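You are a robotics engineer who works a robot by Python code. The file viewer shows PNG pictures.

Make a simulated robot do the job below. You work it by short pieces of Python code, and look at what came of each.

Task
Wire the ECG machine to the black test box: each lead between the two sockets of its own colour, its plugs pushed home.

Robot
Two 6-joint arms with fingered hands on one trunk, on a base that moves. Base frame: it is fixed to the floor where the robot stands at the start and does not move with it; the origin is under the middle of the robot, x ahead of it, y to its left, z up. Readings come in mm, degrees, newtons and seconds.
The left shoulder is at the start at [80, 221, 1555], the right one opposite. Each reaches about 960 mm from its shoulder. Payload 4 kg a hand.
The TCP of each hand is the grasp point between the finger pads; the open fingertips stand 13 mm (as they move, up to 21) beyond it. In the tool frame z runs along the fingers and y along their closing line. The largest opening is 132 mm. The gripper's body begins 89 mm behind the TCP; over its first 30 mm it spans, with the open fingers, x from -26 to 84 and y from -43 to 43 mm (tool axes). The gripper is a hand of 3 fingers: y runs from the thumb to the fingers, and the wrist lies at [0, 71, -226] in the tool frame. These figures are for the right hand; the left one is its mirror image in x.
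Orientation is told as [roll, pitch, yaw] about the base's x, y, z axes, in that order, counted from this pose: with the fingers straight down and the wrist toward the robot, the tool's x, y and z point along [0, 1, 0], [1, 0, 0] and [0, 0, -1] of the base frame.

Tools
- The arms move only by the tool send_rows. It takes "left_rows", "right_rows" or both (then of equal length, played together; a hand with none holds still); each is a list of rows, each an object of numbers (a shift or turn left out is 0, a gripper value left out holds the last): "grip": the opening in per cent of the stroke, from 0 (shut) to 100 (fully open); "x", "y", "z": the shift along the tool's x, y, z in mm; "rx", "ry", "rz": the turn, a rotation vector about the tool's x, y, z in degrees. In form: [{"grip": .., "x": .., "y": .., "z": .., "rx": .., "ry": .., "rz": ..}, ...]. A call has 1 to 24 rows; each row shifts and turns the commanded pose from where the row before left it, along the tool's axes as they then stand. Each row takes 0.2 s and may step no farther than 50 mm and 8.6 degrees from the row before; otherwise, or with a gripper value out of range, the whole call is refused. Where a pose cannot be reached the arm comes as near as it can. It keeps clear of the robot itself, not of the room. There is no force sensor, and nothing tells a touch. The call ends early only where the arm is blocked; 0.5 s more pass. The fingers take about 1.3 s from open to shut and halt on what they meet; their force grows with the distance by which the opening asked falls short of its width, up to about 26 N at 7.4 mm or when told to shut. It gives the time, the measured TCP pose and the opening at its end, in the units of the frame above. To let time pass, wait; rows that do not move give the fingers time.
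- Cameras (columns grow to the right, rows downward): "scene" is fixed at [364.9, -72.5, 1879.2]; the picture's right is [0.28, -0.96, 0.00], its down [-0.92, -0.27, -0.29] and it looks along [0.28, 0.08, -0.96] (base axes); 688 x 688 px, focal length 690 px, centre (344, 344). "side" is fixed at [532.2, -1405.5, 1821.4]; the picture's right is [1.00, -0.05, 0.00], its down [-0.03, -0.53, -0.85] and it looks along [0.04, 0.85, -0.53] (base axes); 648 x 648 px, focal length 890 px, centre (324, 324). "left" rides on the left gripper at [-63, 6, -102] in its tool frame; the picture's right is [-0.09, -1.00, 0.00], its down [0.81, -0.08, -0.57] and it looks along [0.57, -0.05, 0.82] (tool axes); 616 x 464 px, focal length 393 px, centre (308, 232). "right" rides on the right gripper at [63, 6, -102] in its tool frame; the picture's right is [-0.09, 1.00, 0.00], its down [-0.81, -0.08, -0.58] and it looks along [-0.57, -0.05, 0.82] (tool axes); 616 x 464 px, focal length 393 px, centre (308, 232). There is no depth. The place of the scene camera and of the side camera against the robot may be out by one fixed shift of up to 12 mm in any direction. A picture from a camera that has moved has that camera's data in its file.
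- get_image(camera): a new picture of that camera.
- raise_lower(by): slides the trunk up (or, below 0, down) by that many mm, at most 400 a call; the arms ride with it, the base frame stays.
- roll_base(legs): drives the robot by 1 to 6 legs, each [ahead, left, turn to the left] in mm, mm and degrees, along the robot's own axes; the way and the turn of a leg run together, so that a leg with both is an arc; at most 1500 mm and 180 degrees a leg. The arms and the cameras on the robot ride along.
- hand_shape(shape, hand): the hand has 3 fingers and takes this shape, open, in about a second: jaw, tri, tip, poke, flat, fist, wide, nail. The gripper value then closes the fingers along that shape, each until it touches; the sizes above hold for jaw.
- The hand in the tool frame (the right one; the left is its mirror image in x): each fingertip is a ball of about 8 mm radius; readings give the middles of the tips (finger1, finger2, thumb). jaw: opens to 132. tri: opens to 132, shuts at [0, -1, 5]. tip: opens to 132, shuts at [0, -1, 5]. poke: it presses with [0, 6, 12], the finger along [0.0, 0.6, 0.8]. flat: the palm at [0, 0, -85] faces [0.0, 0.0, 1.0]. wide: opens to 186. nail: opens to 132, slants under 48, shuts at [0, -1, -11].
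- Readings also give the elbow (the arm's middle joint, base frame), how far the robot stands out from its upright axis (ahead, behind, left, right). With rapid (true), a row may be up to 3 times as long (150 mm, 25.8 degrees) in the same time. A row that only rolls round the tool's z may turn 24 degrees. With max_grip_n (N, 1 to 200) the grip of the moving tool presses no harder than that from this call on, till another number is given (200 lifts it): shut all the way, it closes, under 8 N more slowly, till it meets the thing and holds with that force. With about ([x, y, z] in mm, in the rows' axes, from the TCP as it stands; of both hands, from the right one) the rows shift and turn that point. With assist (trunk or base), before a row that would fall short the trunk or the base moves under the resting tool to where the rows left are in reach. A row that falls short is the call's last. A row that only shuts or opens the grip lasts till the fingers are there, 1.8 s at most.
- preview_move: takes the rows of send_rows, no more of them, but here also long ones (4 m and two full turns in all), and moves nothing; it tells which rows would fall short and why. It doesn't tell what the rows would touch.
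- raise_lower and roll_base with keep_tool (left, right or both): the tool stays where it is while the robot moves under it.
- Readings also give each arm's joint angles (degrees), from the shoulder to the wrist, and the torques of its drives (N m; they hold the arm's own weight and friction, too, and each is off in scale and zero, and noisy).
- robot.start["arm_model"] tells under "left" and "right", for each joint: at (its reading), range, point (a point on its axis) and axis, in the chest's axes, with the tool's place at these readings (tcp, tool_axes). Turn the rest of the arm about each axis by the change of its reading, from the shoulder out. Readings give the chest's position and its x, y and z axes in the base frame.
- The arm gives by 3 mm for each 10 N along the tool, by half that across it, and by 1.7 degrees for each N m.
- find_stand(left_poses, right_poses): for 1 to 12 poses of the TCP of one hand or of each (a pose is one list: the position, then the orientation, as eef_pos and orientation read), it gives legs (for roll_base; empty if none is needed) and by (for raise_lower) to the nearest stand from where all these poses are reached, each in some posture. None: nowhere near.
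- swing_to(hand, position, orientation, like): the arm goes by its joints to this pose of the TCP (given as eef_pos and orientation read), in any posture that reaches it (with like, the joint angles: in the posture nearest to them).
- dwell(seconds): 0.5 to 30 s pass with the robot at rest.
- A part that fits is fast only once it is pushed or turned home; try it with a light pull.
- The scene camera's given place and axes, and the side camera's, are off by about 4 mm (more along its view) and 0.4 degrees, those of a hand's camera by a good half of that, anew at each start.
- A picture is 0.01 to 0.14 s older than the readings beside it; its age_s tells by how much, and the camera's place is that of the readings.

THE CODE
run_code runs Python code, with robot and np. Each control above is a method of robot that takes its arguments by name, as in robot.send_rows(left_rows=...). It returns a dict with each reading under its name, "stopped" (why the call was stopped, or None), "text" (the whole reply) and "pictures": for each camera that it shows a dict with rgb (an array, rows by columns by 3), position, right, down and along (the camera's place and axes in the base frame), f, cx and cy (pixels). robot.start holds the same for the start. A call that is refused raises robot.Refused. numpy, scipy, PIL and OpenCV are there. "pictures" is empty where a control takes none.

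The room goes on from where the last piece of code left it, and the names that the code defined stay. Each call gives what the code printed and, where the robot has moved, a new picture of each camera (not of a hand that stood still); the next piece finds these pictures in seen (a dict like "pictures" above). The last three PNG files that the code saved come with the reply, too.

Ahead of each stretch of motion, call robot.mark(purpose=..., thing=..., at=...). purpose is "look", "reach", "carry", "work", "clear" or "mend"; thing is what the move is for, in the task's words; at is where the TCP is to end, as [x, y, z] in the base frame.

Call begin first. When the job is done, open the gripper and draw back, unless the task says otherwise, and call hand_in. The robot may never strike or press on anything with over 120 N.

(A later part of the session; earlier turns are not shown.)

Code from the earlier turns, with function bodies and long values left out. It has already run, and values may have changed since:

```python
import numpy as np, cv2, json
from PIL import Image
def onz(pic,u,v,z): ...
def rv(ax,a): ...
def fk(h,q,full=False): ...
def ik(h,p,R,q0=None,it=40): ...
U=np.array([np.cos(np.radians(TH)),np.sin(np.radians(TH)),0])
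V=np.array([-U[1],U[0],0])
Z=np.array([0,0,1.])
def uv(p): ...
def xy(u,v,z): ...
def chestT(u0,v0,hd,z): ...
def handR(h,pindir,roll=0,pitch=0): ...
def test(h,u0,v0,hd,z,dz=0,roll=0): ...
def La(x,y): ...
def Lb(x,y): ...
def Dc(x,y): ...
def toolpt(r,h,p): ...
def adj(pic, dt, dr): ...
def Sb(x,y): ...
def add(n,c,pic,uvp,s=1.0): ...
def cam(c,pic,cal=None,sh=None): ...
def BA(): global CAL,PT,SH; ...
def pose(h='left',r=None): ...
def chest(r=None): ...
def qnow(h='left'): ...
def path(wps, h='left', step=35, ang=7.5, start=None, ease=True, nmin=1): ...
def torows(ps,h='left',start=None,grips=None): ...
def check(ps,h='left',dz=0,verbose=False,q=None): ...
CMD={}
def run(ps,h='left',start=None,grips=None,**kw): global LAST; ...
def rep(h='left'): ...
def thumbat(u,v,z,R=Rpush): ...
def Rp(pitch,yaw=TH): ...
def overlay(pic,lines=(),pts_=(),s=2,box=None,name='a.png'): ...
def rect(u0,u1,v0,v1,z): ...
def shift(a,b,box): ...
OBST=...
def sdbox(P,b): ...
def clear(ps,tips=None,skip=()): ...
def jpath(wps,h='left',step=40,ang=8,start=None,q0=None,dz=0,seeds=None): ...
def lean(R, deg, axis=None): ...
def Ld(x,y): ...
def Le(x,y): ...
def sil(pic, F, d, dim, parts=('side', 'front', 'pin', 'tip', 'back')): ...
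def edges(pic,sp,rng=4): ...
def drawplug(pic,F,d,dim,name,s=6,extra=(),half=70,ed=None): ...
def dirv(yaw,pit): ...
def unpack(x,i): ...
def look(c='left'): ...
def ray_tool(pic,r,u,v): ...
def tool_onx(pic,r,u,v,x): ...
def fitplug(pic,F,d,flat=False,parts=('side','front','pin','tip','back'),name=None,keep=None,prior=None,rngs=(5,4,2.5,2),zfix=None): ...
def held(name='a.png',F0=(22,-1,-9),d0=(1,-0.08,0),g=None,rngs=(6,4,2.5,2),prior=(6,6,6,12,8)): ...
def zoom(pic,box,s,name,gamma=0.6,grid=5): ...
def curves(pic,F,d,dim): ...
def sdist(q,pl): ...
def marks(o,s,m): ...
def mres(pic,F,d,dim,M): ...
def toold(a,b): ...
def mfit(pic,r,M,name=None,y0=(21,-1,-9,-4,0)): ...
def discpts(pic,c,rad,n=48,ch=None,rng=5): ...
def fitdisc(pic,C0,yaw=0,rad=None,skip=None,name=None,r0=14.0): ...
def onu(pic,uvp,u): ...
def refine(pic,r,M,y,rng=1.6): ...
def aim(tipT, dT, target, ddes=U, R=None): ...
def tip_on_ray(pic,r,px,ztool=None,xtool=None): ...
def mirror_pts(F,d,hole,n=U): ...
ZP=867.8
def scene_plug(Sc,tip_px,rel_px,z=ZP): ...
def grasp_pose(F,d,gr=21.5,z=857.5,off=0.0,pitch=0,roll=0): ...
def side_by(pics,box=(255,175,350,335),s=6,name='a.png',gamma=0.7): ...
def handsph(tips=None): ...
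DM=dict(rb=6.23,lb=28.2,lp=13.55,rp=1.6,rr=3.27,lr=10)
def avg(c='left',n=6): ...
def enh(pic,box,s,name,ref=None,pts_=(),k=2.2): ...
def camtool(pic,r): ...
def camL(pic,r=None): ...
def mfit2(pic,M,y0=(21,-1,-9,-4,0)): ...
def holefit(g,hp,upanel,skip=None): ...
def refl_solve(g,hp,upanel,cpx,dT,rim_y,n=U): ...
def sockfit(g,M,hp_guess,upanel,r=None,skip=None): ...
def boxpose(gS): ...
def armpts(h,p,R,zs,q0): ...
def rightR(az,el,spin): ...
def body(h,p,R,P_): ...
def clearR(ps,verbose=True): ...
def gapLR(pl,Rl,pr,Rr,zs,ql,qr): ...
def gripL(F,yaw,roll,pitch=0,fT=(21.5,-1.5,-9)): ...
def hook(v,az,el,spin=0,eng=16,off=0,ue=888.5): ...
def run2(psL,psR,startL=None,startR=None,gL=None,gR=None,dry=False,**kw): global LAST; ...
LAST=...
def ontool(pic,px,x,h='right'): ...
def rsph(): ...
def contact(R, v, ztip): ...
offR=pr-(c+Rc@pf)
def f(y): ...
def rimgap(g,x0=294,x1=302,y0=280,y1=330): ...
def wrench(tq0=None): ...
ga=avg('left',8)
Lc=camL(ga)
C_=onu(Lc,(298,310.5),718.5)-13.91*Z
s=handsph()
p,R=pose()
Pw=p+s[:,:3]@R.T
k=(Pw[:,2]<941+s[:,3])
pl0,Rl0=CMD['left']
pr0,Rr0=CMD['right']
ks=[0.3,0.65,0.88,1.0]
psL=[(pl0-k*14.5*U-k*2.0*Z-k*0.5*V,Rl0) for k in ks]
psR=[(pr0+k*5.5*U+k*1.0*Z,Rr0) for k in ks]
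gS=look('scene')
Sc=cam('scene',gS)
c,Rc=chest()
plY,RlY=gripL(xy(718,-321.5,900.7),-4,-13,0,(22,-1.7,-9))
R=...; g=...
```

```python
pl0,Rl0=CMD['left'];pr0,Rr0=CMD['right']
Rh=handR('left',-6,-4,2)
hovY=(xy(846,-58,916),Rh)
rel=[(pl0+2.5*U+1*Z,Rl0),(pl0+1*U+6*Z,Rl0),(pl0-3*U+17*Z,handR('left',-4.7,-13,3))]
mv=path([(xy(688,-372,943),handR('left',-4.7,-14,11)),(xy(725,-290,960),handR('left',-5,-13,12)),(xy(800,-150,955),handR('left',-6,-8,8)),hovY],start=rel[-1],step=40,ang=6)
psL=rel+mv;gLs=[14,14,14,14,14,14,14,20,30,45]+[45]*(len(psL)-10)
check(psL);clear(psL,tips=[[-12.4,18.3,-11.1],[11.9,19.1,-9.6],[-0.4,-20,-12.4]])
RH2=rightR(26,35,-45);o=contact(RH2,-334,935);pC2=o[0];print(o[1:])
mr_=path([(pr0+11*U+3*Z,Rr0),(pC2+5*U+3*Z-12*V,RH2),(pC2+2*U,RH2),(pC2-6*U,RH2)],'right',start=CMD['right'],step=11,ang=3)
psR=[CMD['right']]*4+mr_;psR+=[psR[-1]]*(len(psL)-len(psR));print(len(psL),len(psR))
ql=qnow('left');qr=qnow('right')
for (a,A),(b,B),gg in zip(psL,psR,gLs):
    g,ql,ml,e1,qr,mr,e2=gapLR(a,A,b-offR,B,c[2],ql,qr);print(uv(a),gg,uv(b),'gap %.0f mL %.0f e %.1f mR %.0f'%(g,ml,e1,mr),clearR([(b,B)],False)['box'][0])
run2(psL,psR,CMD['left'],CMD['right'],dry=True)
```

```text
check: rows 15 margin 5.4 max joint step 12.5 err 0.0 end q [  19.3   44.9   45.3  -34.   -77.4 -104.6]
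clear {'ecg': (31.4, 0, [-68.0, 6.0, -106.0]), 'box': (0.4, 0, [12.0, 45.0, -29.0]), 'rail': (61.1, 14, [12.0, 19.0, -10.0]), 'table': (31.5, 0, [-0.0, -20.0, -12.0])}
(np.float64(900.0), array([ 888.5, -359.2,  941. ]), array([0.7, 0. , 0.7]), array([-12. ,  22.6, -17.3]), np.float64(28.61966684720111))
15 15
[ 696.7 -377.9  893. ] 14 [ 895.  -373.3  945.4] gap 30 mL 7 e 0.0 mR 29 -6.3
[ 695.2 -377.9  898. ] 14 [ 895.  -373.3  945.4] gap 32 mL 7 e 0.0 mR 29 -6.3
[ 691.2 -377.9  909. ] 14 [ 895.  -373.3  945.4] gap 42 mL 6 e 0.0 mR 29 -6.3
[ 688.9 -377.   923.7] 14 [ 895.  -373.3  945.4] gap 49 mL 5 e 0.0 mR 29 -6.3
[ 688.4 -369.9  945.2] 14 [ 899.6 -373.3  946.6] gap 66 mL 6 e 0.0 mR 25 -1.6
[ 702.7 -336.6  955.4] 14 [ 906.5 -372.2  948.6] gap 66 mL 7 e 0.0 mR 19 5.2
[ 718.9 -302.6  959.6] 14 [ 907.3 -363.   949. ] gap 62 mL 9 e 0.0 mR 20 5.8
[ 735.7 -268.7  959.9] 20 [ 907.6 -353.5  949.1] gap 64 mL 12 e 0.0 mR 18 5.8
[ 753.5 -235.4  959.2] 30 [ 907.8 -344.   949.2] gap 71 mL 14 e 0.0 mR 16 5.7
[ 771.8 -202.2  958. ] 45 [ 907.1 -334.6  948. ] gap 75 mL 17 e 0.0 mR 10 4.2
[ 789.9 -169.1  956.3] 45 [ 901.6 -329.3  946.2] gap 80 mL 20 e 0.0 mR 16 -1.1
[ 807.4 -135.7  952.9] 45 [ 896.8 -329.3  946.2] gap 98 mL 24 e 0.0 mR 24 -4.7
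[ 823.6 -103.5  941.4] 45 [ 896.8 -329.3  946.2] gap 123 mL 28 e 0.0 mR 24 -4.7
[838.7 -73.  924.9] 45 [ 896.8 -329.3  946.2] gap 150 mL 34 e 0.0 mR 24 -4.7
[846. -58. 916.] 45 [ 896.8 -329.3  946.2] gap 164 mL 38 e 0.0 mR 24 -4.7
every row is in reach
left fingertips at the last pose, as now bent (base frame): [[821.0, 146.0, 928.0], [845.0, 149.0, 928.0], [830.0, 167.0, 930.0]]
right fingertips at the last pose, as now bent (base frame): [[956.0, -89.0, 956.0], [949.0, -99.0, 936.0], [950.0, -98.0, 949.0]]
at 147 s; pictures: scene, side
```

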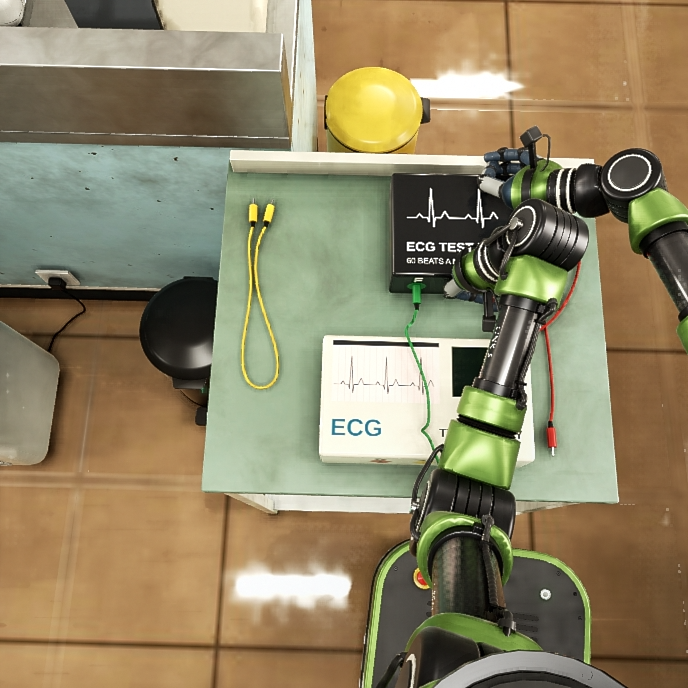

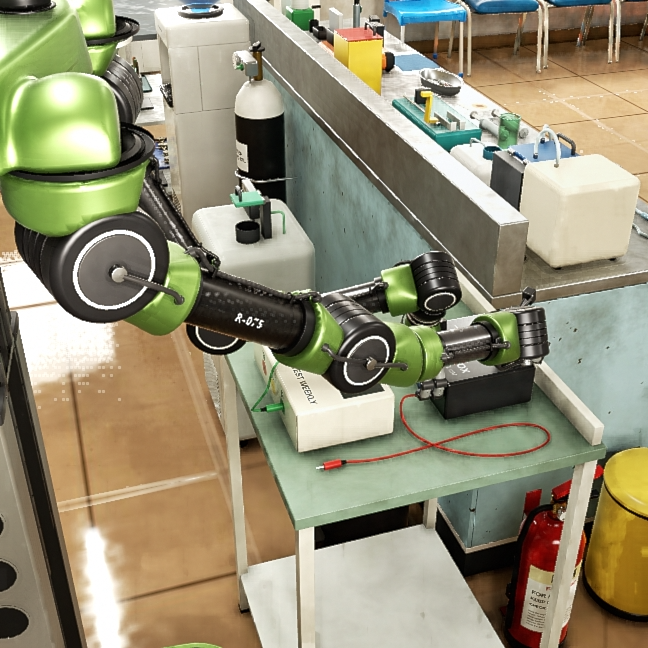

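```python
mr_=path([(pr0+8*U+3*Z,Rr0),(pC2+1.5*U+3*Z-12*V,RH2),(pC2-1*U,RH2),(pC2-5.5*U,RH2)],'right',start=CMD['right'],step=11,ang=3)
psR=[CMD['right']]*4+mr_;psR+=[psR[-1]]*(len(psL)-len(psR));print(len(psL),len(psR))
robot.mark(purpose='reach',thing='yellow lead plug',at=[float(x) for x in hovY[0]])
run2(psL,psR,CMD['left'],CMD['right'],gL=gLs)
gL=look('left');Image.fromarray(cv2.resize(gL['rgb'],None,fx=2,fy=2,interpolation=cv2.INTER_CUBIC)).save('a.png');gS=look('scene');boxpose(gS)
zoom(gS,(380,255,520,345),8,'b.png',gamma=0.7,grid=10)
```

```text
15 15
t 151.6 uv [840.8 -55.1 916.2] ori [1.9, -4.1, -81.2] gap 59.7 err [-5.24, 2.89, 0.2] rot [-0.09, -0.09, -0.2] 
  q [19.6, 42.6, 0.0, 50.1, -33.6, -79.4, -106.2] tq [-1.35, 23.26, -0.71, 5.66, -0.44, 0.01, 0.06] tips [[-11.3, 36.8, -2.9], [11.9, 37.9, -2.5], [0.5, -38.7, -4.2]] chest z 1420.8
t 151.6 uv [ 896.  -328.7  946. ] ori [55.0, -3.8, -46.6] gap 0.0 err [-1.31, 0.68, -0.21] rot [0.11, 0.1, -0.09] 
  q [-26.6, 49.9, 0.0, 25.0, 65.1, -50.0, 25.0] tq [-1.2, 15.29, 1.06, 4.32, 0.8, -0.63, 0.14] tips [[11.7, 1.5, 4.0], [-11.4, 2.0, 5.0], [0.4, 1.8, -0.7]] chest z 1420.8
box moved u,v,turn [49.2  2.1  1. ] res 0.57
at 153 s; pictures: scene, right, left, side, a.png, b.png
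```

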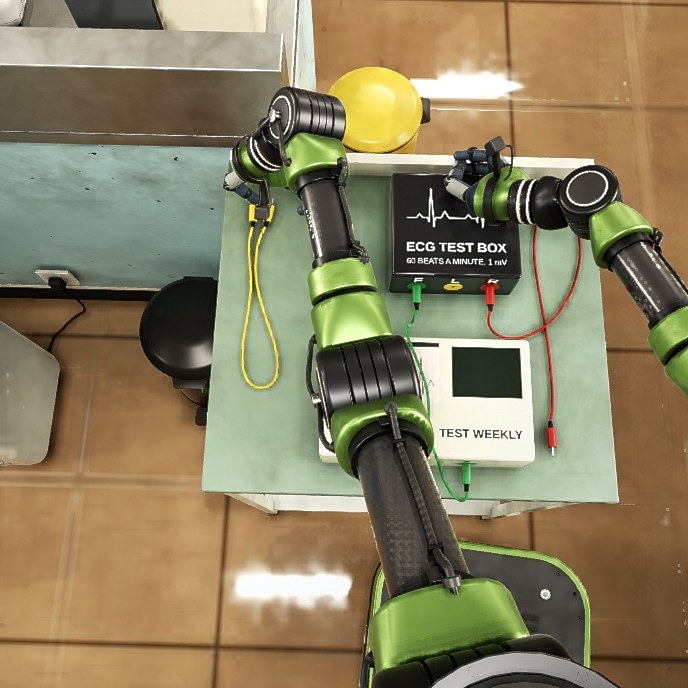

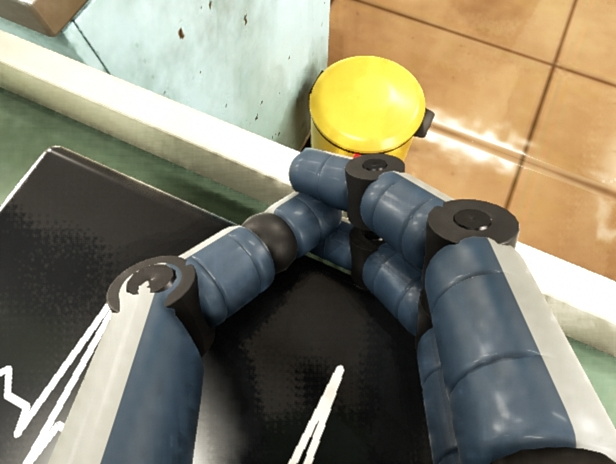

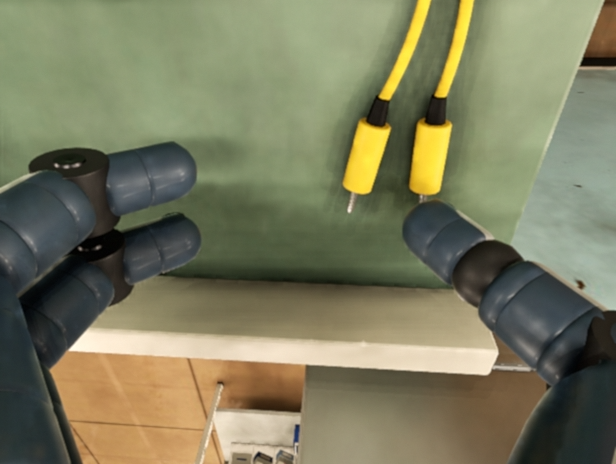

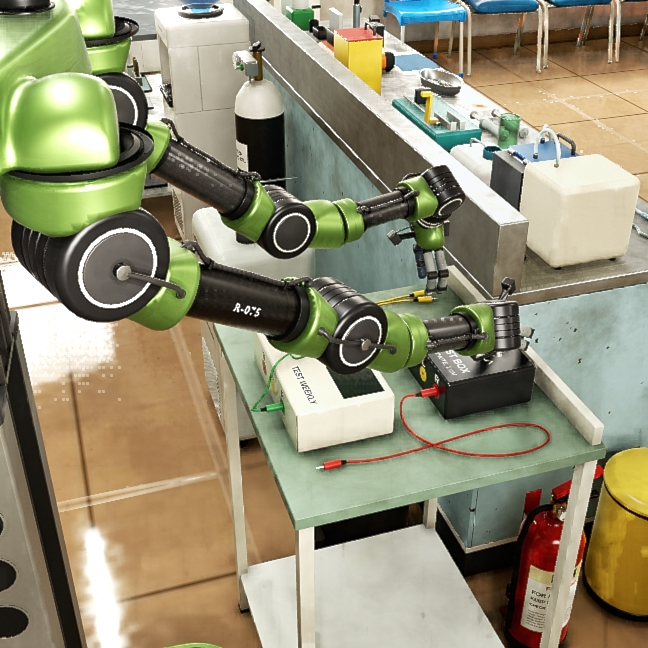

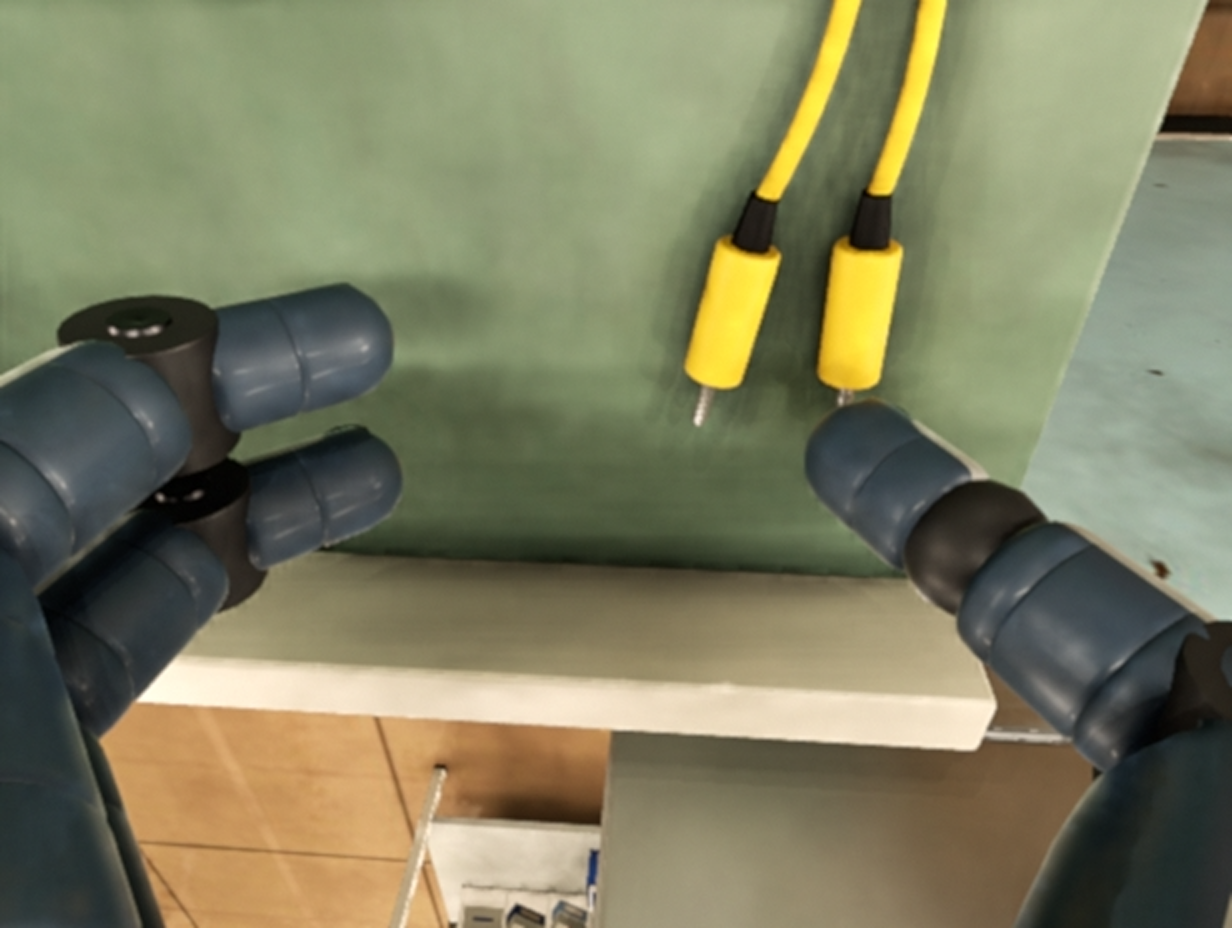

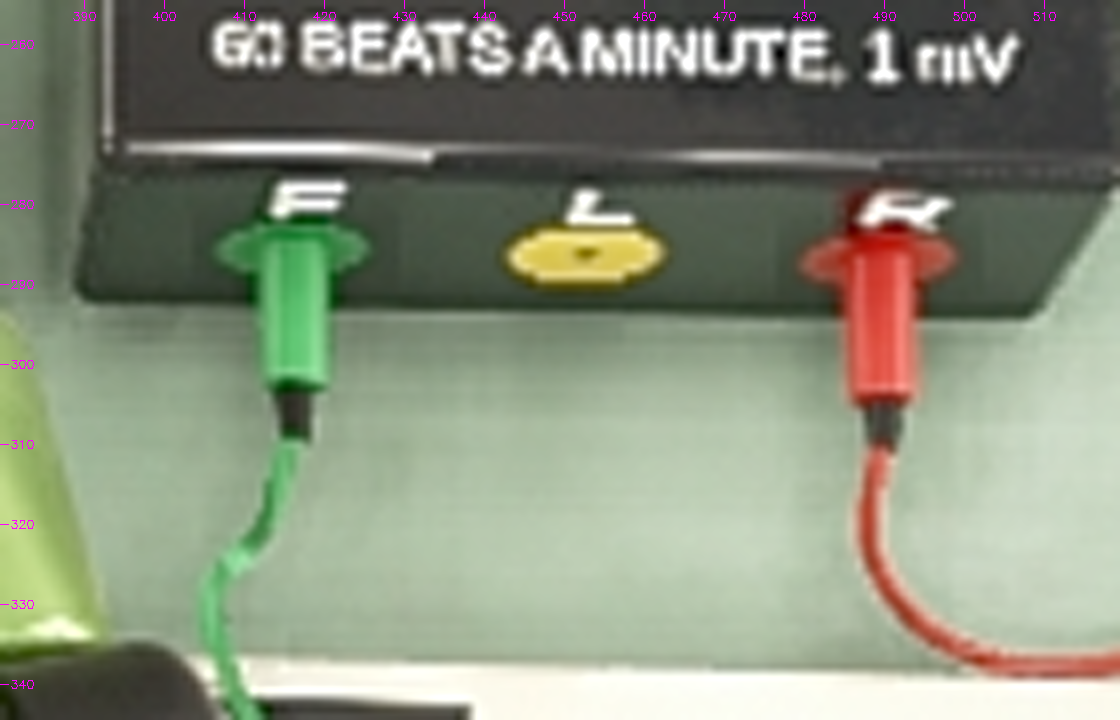

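```python
print(LAST['robot x, y, heading'],LAST['chest position'])
Lc=camL(gL)
for nm,px,x in [('thumb tip',(430,230),0.5),('thumb dip',(487,272),0.5),('thumb pip',(606,345),0.5),('F1 dip cap',(68,160),-21)]:
    print(nm,ontool(Lc,px,x,'left'))
F2_,d2_=fitplug(Lc,onz(Lc,357,186,ZP),dirv(-10,0),flat=True,parts=('side','front','back'),zfix=ZP,name='b.png')
F1_,d1_=fitplug(Lc,onz(Lc,424,187,ZP),dirv(2,0),flat=True,parts=('side','front','back'),zfix=ZP,name='c.png')
print(uv(onz(Lc,608,0,861.6)),uv(onz(Lc,517,235,861.6)))
```

```text
[225.5, -425.5, 8.7] [232.7, -422.2, 1420.8]
thumb tip [  0.5 -38.6  -4.3]
thumb dip [  0.5 -49.2 -22.1]
thumb pip [  0.5 -67.3 -44.1]
F1 dip cap [-21.   52.2 -20.8]
plug [857.7 -35.9 871.6  -8.4  -0.4] rms 3.38
plug [857.   -9.  872.    3.8  -0.8] rms 3.82
[792.   39.9 861.6] [886.4  40.1 861.6]
at 153 s; pictures: b.png, c.png
```

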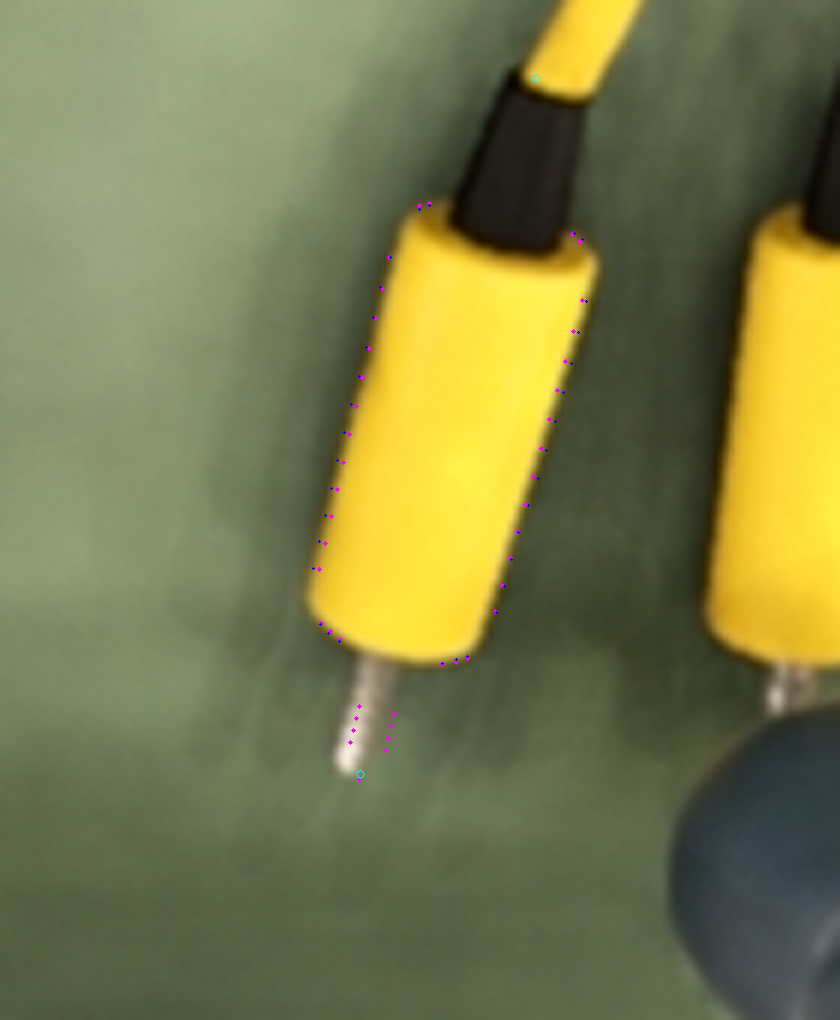

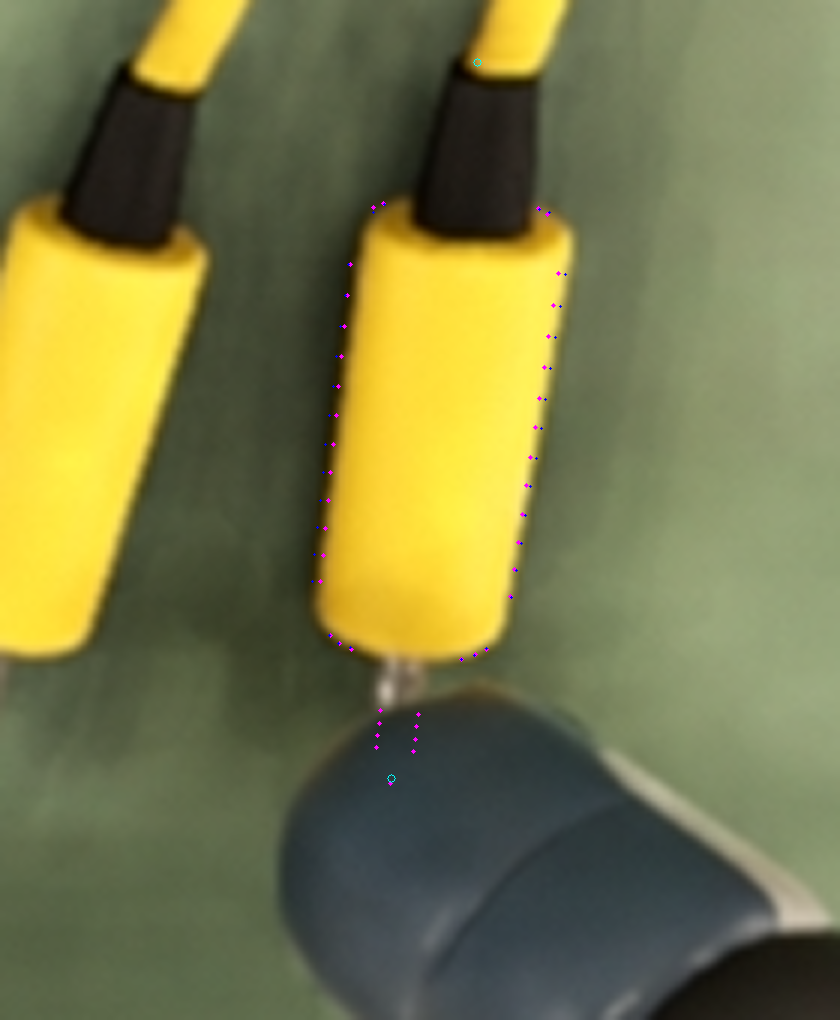

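```python
Sc=cam('scene',gS);print(uv(onz(Sc,221.5,240,861.6)),uv(onz(Sc,204,470,861.6)))
TT=np.array(LAST['left_fingertips'][2])
def thumbat(u,v,z,yaw=-8,roll=-1.5,pitch=0,TT=TT):
    R=handR('left',yaw,roll,pitch);return xy(u,v,z)-R@TT,R
w1=[thumbat(863,-22.6,886),thumbat(863,-22.6,872.5)]
ps1=path(w1,step=13,ang=4)
ps2=path([thumbat(855,-23.2,871.6),thumbat(846,-25,871.6),thumbat(839.5,-29.5,871.6),thumbat(838,-41,871.6)],start=ps1[-1],step=7,ang=4)
check(ps1+ps2,verbose=True)
Fe=xy(858,-60,ZP);de=dirv(-15,0)
pg,Rg=grasp_pose(Fe,de,gr=22,z=855.4,roll=-4);check(ps1+ps2+[(pg,Rg)])
print(robot.preview_move(left_rows=torows(ps1+ps2+[(pg,Rg)]))['text'])
```

```text
[798.5  38.8 861.6] [436.3  34.5 861.6]
[844.1 -56.3 912.4] [  19.2   44.7   45.3  -34.4  -77.5 -104.7] 0.0 37.5
[850.2 -58.5 904.2] [  18.6   46.7   40.   -35.6  -75.  -102.9] 0.0 38.0
[854.8 -60.1 895. ] [  18.1   49.1   33.8  -37.1  -72.1 -100.8] 0.0 31.8
[857.  -60.9 884.9] [ 17.7  51.7  27.  -38.8 -68.9 -98.2] 0.0 25.0
[857.1 -60.9 874.5] [ 17.6  54.7  19.  -40.3 -65.1 -94.9] 0.0 17.0
[857.1 -60.9 869.3] [ 17.6  57.6  12.1 -41.7 -62.  -91.9] 0.9 10.1
[854.1 -61.1 868.8] [ 17.7  60.9   5.  -43.1 -59.2 -89. ] 0.0 3.0
[847.9 -61.7 868.4] [ 17.7  65.8   0.  -45.7 -55.1 -84.3] 60.7 -2.0
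[841.9 -62.8 868.4] [  -1.3  420.5   31.5  -69.  -134.9  109. ] 930.7 -296.5
[836.2 -65.2 868.4] [ 17.6 404.7  37.5 -38.2 -71.6 259.3] 0.0 -280.7
[833.  -70.2 868.4] [ 17.2 403.3  40.  -38.  -72.8 258.9] 0.0 -279.3
[832.2 -76.3 868.4] [ 16.7 402.7  41.1 -38.  -73.5 259. ] 0.0 -278.7
[832.1 -79.3 868.4] [ 16.4 402.5  41.5 -38.  -73.8 259.1] 0.0 -278.5
check: rows 13 margin -296.5 max joint step 354.6 err 930.7 end q [ 16.4 402.5  41.5 -38.  -73.8 259.1]
check: rows 14 margin -296.5 max joint step 354.6 err 930.7 end q [ 19.6 405.6  33.9 -34.8 -64.9 252.4]
every row is in reach
left fingertips at the last pose, as now bent (base frame): [[816.0, 119.0, 861.0], [840.0, 118.0, 861.0], [828.0, 195.0, 857.0]]
at 155 s; pictures: scene, side
```

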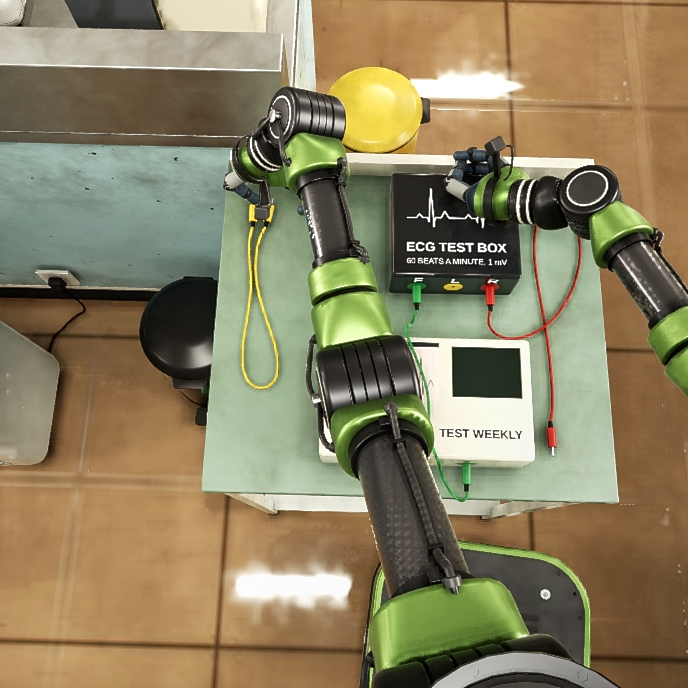

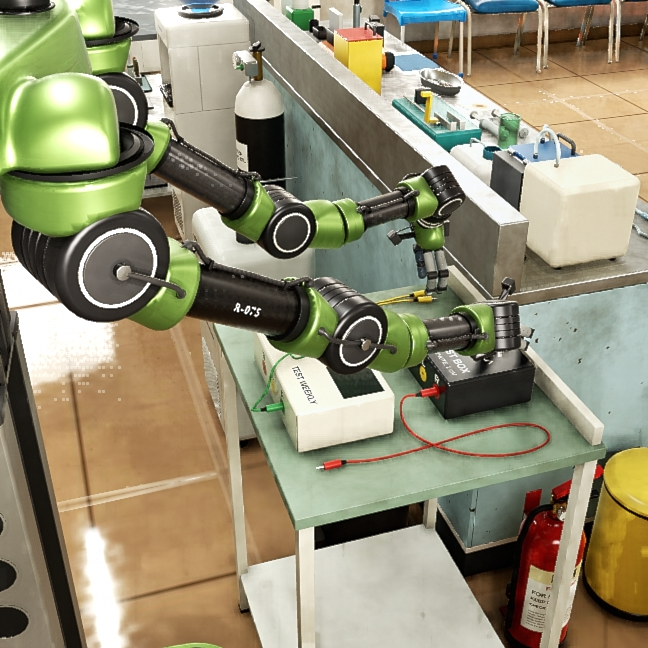

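```python
ps1=path([thumbat(863,-22.6,886,pitch=6,roll=-2),thumbat(862.5,-22.6,872.5,pitch=6,roll=-2)],step=13,ang=4)
ps2=path([thumbat(855,-23.2,871.6,pitch=5.5,roll=-2),thumbat(846,-25,871.6,pitch=4,roll=-2),thumbat(839.5,-29.5,871.6,pitch=3,roll=-2),thumbat(838,-41,871.6,pitch=2,roll=-2)],start=ps1[-1],step=7,ang=4)
ps=ps1+ps2;m,e,_=check(ps)
assert m>15 and e<0.5
robot.mark(purpose='reach',thing='yellow lead plug (thumb parts it from its twin)',at=[float(x) for x in ps[-1][0]])
run(ps)
gL=look('left');Image.fromarray(cv2.resize(gL['rgb'],None,fx=2,fy=2,interpolation=cv2.INTER_CUBIC)).save('a.png')
```

```text
check: rows 13 margin 35.8 max joint step 3.5 err 0.0 end q [  16.8   40.6   45.2  -36.8  -73.6 -101.2]
t 159.8 uv [835.5 -81.6 868.8] ori [2.3, -1.7, -83.7] gap 59.7 err [3.25, -2.24, 0.06] rot [0.29, 0.29, 0.31] 
  q [16.6, 39.8, 0.0, 46.9, -36.8, -74.0, -101.4] tq [-1.05, 21.95, -0.6, 5.91, -0.34, -0.13, 0.05] tips [[-11.3, 36.8, -2.9], [11.9, 37.9, -2.5], [0.5, -38.7, -4.2]] chest z 1420.7
at 160 s; pictures: scene, left, side, a.png
```

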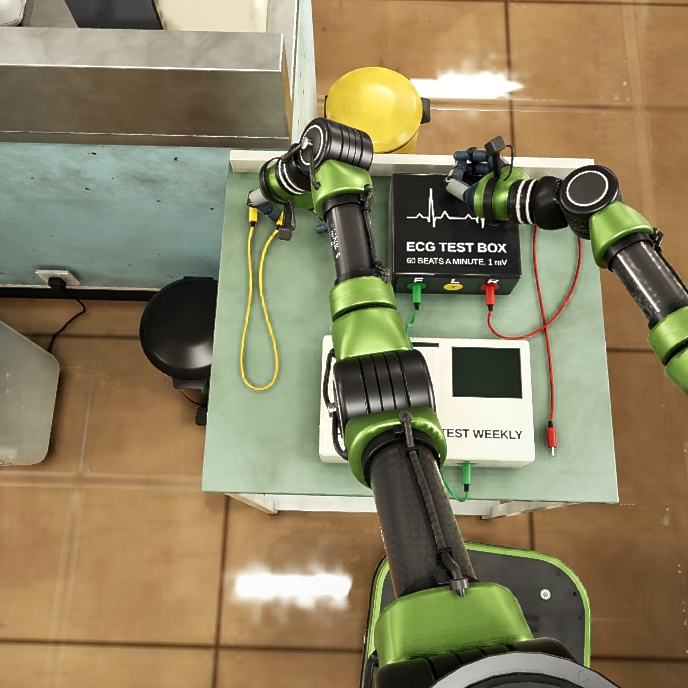

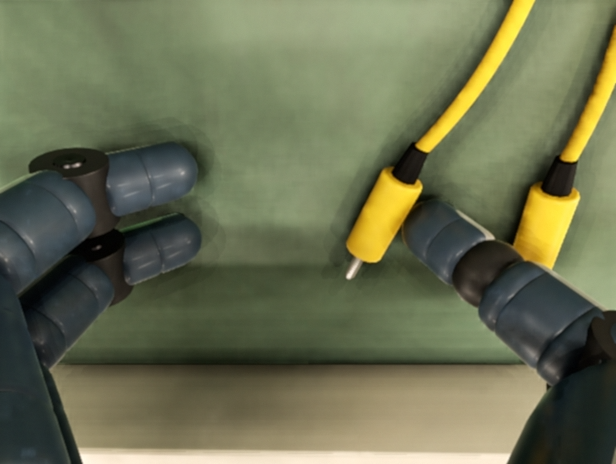

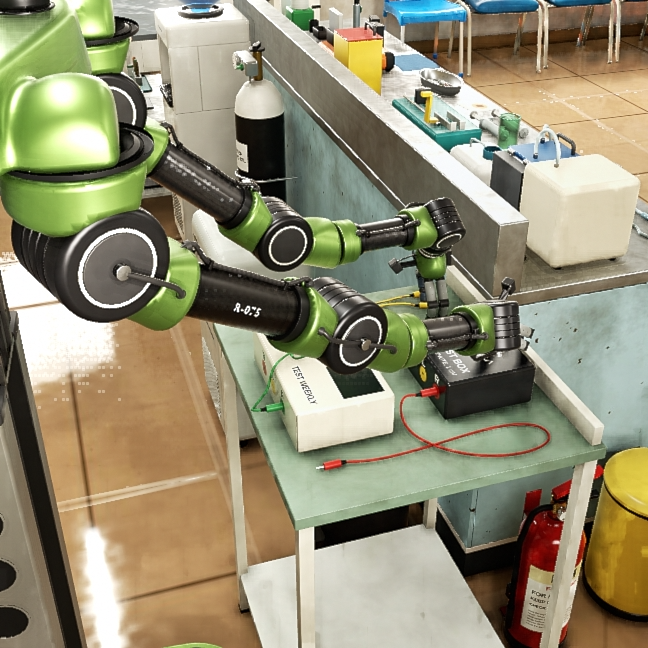

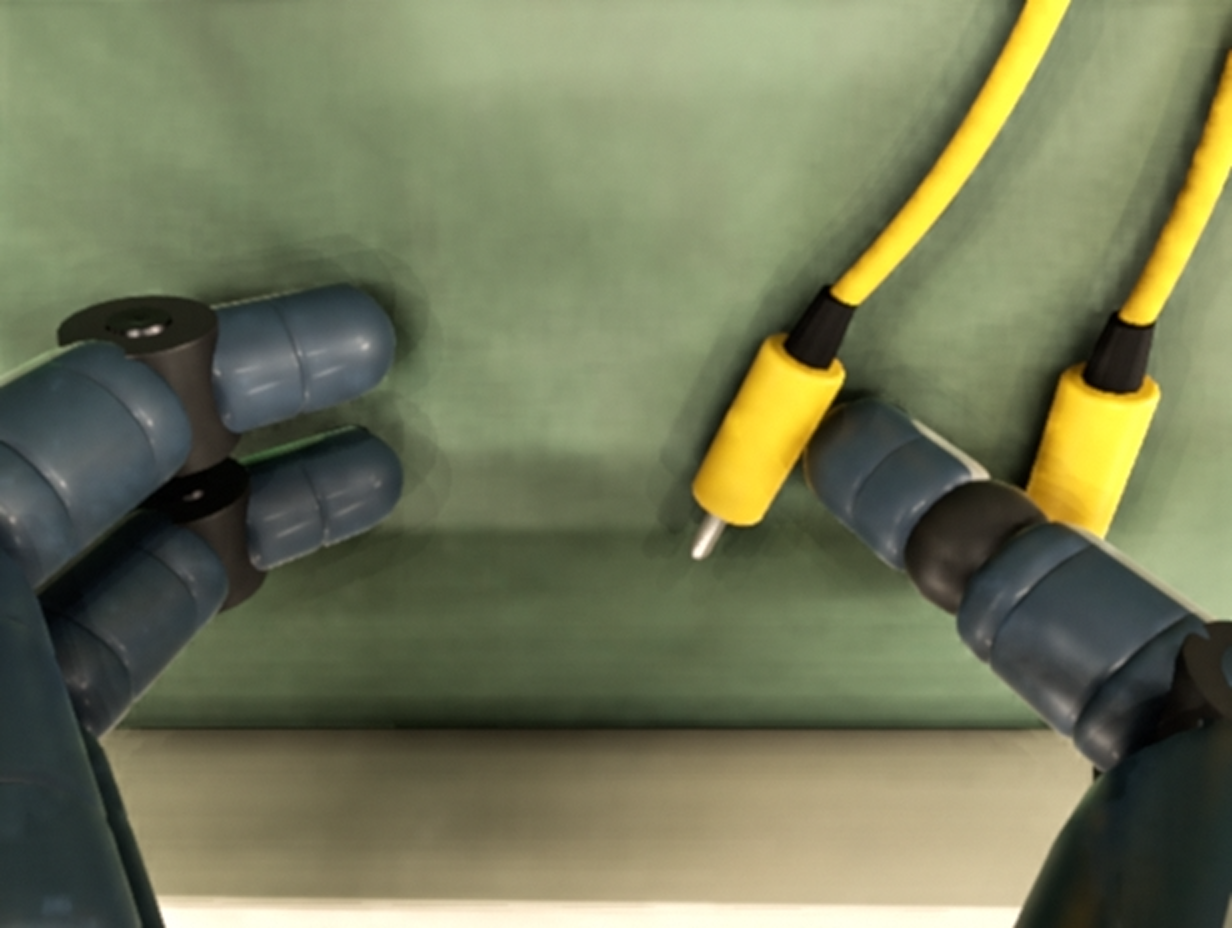

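```python
Lc=camL(gL)
a=onz(Lc,364,251,ZP);b=onz(Lc,403,178,ZP);d0=(a-b)/np.linalg.norm(a-b)
F2_,d2_=fitplug(Lc,a,d0,flat=True,parts=('side','front','back'),zfix=ZP,name='b.png')
def toZP(F,z=ZP):
    o=Lc['position'];return o+(F-o)*(z-o[2])/(F[2]-o[2])
F2z=toZP(F2_);print(uv(F2z))
b1=onz(Lc,556,194,ZP);a1=onz(Lc,533,260,ZP);print('y1 rear',uv(b1),'front',uv(a1))
pg,Rg=grasp_pose(F2z,d2_,gr=22,z=855.4,roll=-4);print(uv(pg))
tips16=np.array([[-12.4,18.3,-11.1],[11.9,19.1,-9.6],[-0.4,-20.0,-12.4]])
s=handsph(tips16);Pw=pg+3.2*Z+s[:,:3]@Rg.T
def segd(P,a,b):
    t=np.clip((P-a)@(b-a)/((b-a)@(b-a)),0,1);return np.linalg.norm(P-a-t[:,None]*(b-a),axis=1)
print('clear of y1',(segd(Pw,b1,b1+(a1-b1)/np.linalg.norm(a1-b1)*28)-s[:,3]-6.2).min())
```

```text
plug [849.5 -62.5 870.7 -19.4  -2.6] rms 2.71
[851.9 -62.2 867.8]
y1 rear [832.6  -8.2 867.8] front [857.7  -7.4 867.8]
[830.7 -56.2 855.5]
clear of y1 3.7798438681919313
at 160 s; pictures: b.png
```

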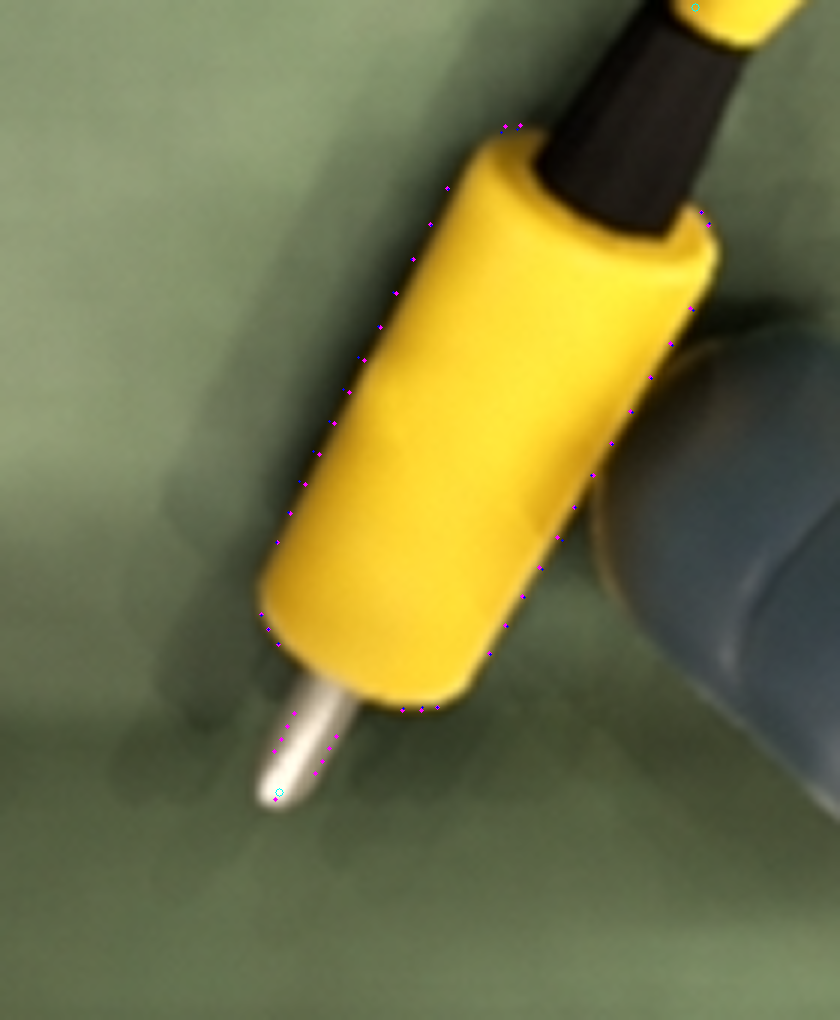

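```python
Fg=xy(851.2,-62.3,ZP)
pg,Rg=grasp_pose(Fg,d2_,gr=22.3,z=855.8,roll=-4)
p,R=pose()
ps=path([(pg+7.5*Z,Rg)],step=7,ang=4,ease=False)+[(pg+3.5*Z,Rg),(pg,Rg)]
print(len(ps));check(ps)
gs_=[42,34,25,16,16,16] if len(ps)==6 else None
assert gs_
robot.mark(purpose='reach',thing='yellow lead plug',at=[float(x) for x in pg])
run(ps,grips=gs_)
gL=look('left');zoom(gL,(170,110,470,340),3,'a.png',gamma=0.8,grid=20)
Lc=camL(gL);F_,d_=fitplug(Lc,Fg,d2_,flat=True,parts=('side','front','back'),zfix=ZP,name='b.png');p,R=pose();print('front in tool',R.T@(F_-p),np.round(R.T@d_,3).tolist())
```

```text
6
check: rows 6 margin 38.6 max joint step 3.6 err 0.0 end q [  19.9   42.1   40.6  -32.9  -64.9 -113.8]
t 162.6 uv [829.6 -56.7 856.1] ori [-0.1, -4.3, -94.5] gap 17.0 err [-0.13, -0.58, 0.23] rot [-0.3, -0.08, -0.34] 
  q [20.1, 41.2, 0.0, 42.6, -32.3, -65.9, -114.4] tq [-1.47, 21.5, -0.6, 5.71, -0.16, -0.18, -0.02] tips [[-12.4, 12.7, -14.2], [12.0, 14.4, -14.6], [-0.6, -12.3, -16.7]] chest z 1420.7
plug [848.5 -59.5 870.5 -13.8  -5.9] rms 2.90
front in tool [ 18.8  -2.5 -14.6] [0.991, -0.099, 0.093]
at 163 s; pictures: scene, left, side, a.png, b.png
```

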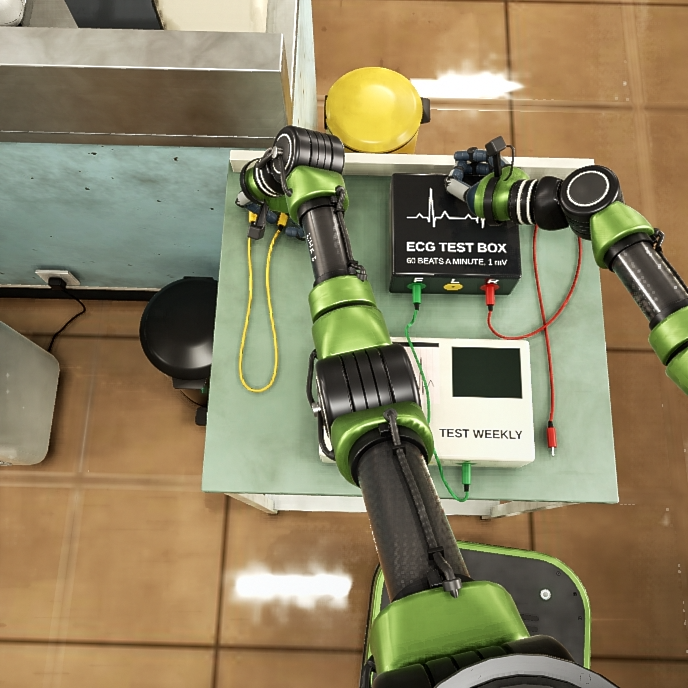

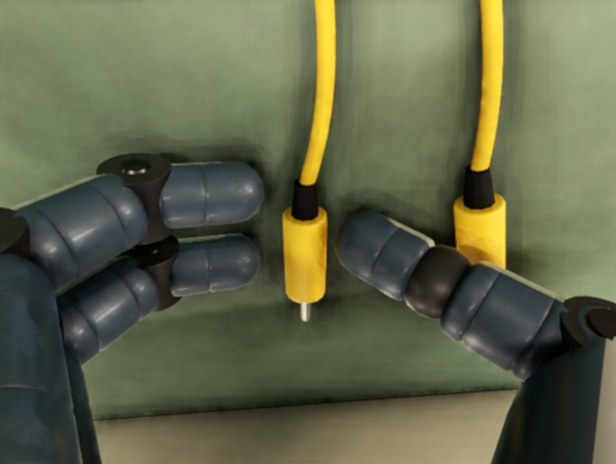

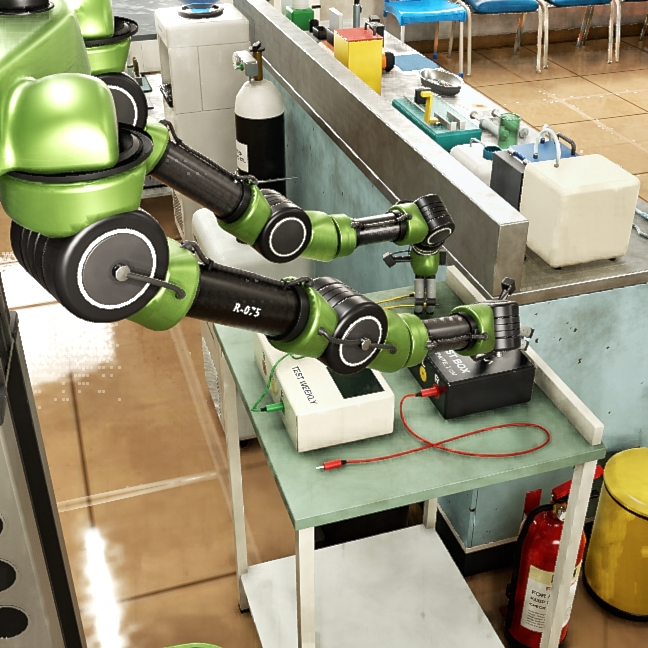

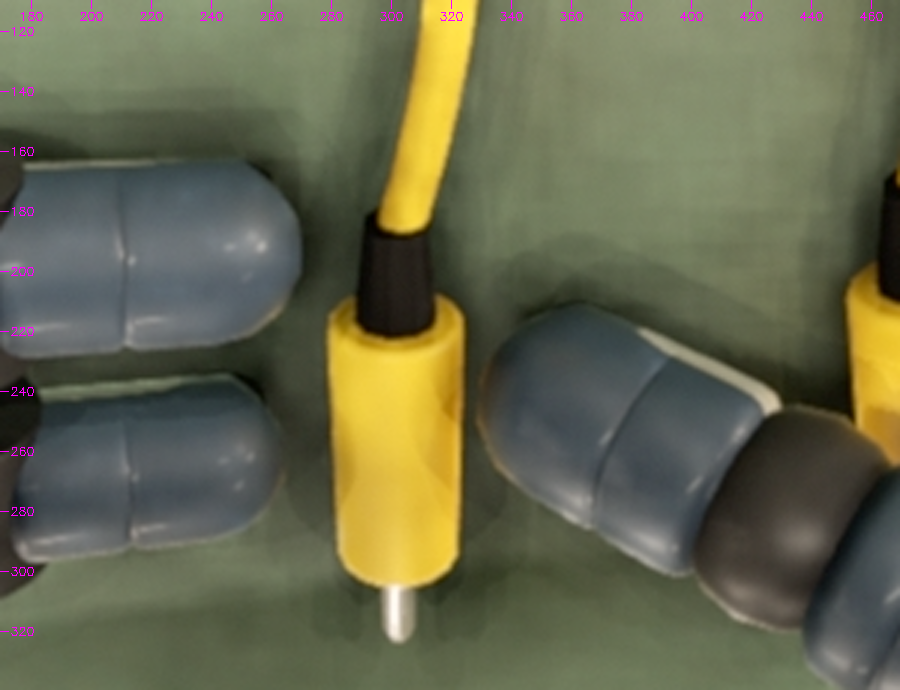

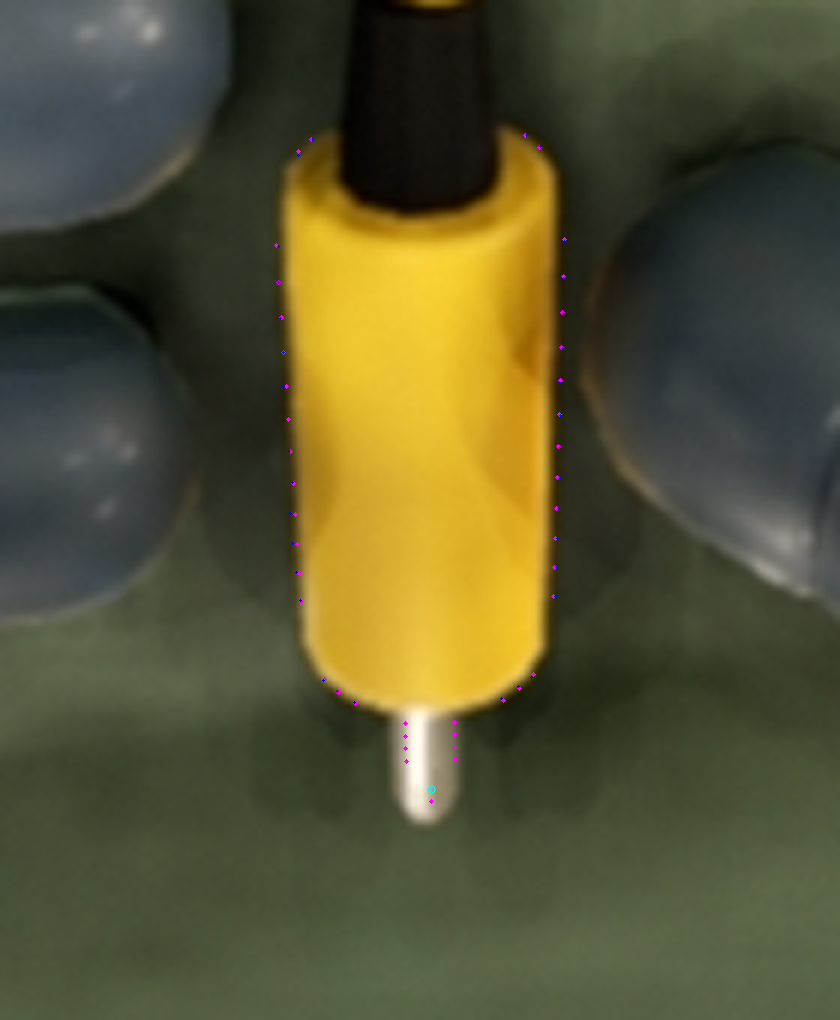

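```python
robot.mark(purpose='carry',thing='yellow lead plug',at=[float(x) for x in xy(688,-323,892)])
pg,Rg=CMD['left']
run([(pg,Rg)]+[(pg+k*Z,Rg) for k in (6,14,22,32)],start=CMD['left'],grips=[0,0,0,0,0],max_grip_n=5)
gL=look('left');zoom(gL,(232,145,392,335),5,'c.png',gamma=0.8,grid=10)
```

```text
t 166.0 uv [828.1 -55.5 886. ] ori [-0.1, -4.3, -94.5] gap 7.6 err [-1.58, 0.62, -1.87] rot [-0.3, -0.08, -0.34] 
  q [20.1, 39.6, 0.0, 50.7, -31.0, -71.4, -118.1] tq [-1.15, 22.71, -0.66, 6.14, -0.29, -0.13, -0.02] tips [[-12.0, 11.3, -10.9], [12.2, 12.4, -11.4], [0.0, -13.1, -13.3]] chest z 1420.7
at 166 s; pictures: scene, left, side, c.png
```

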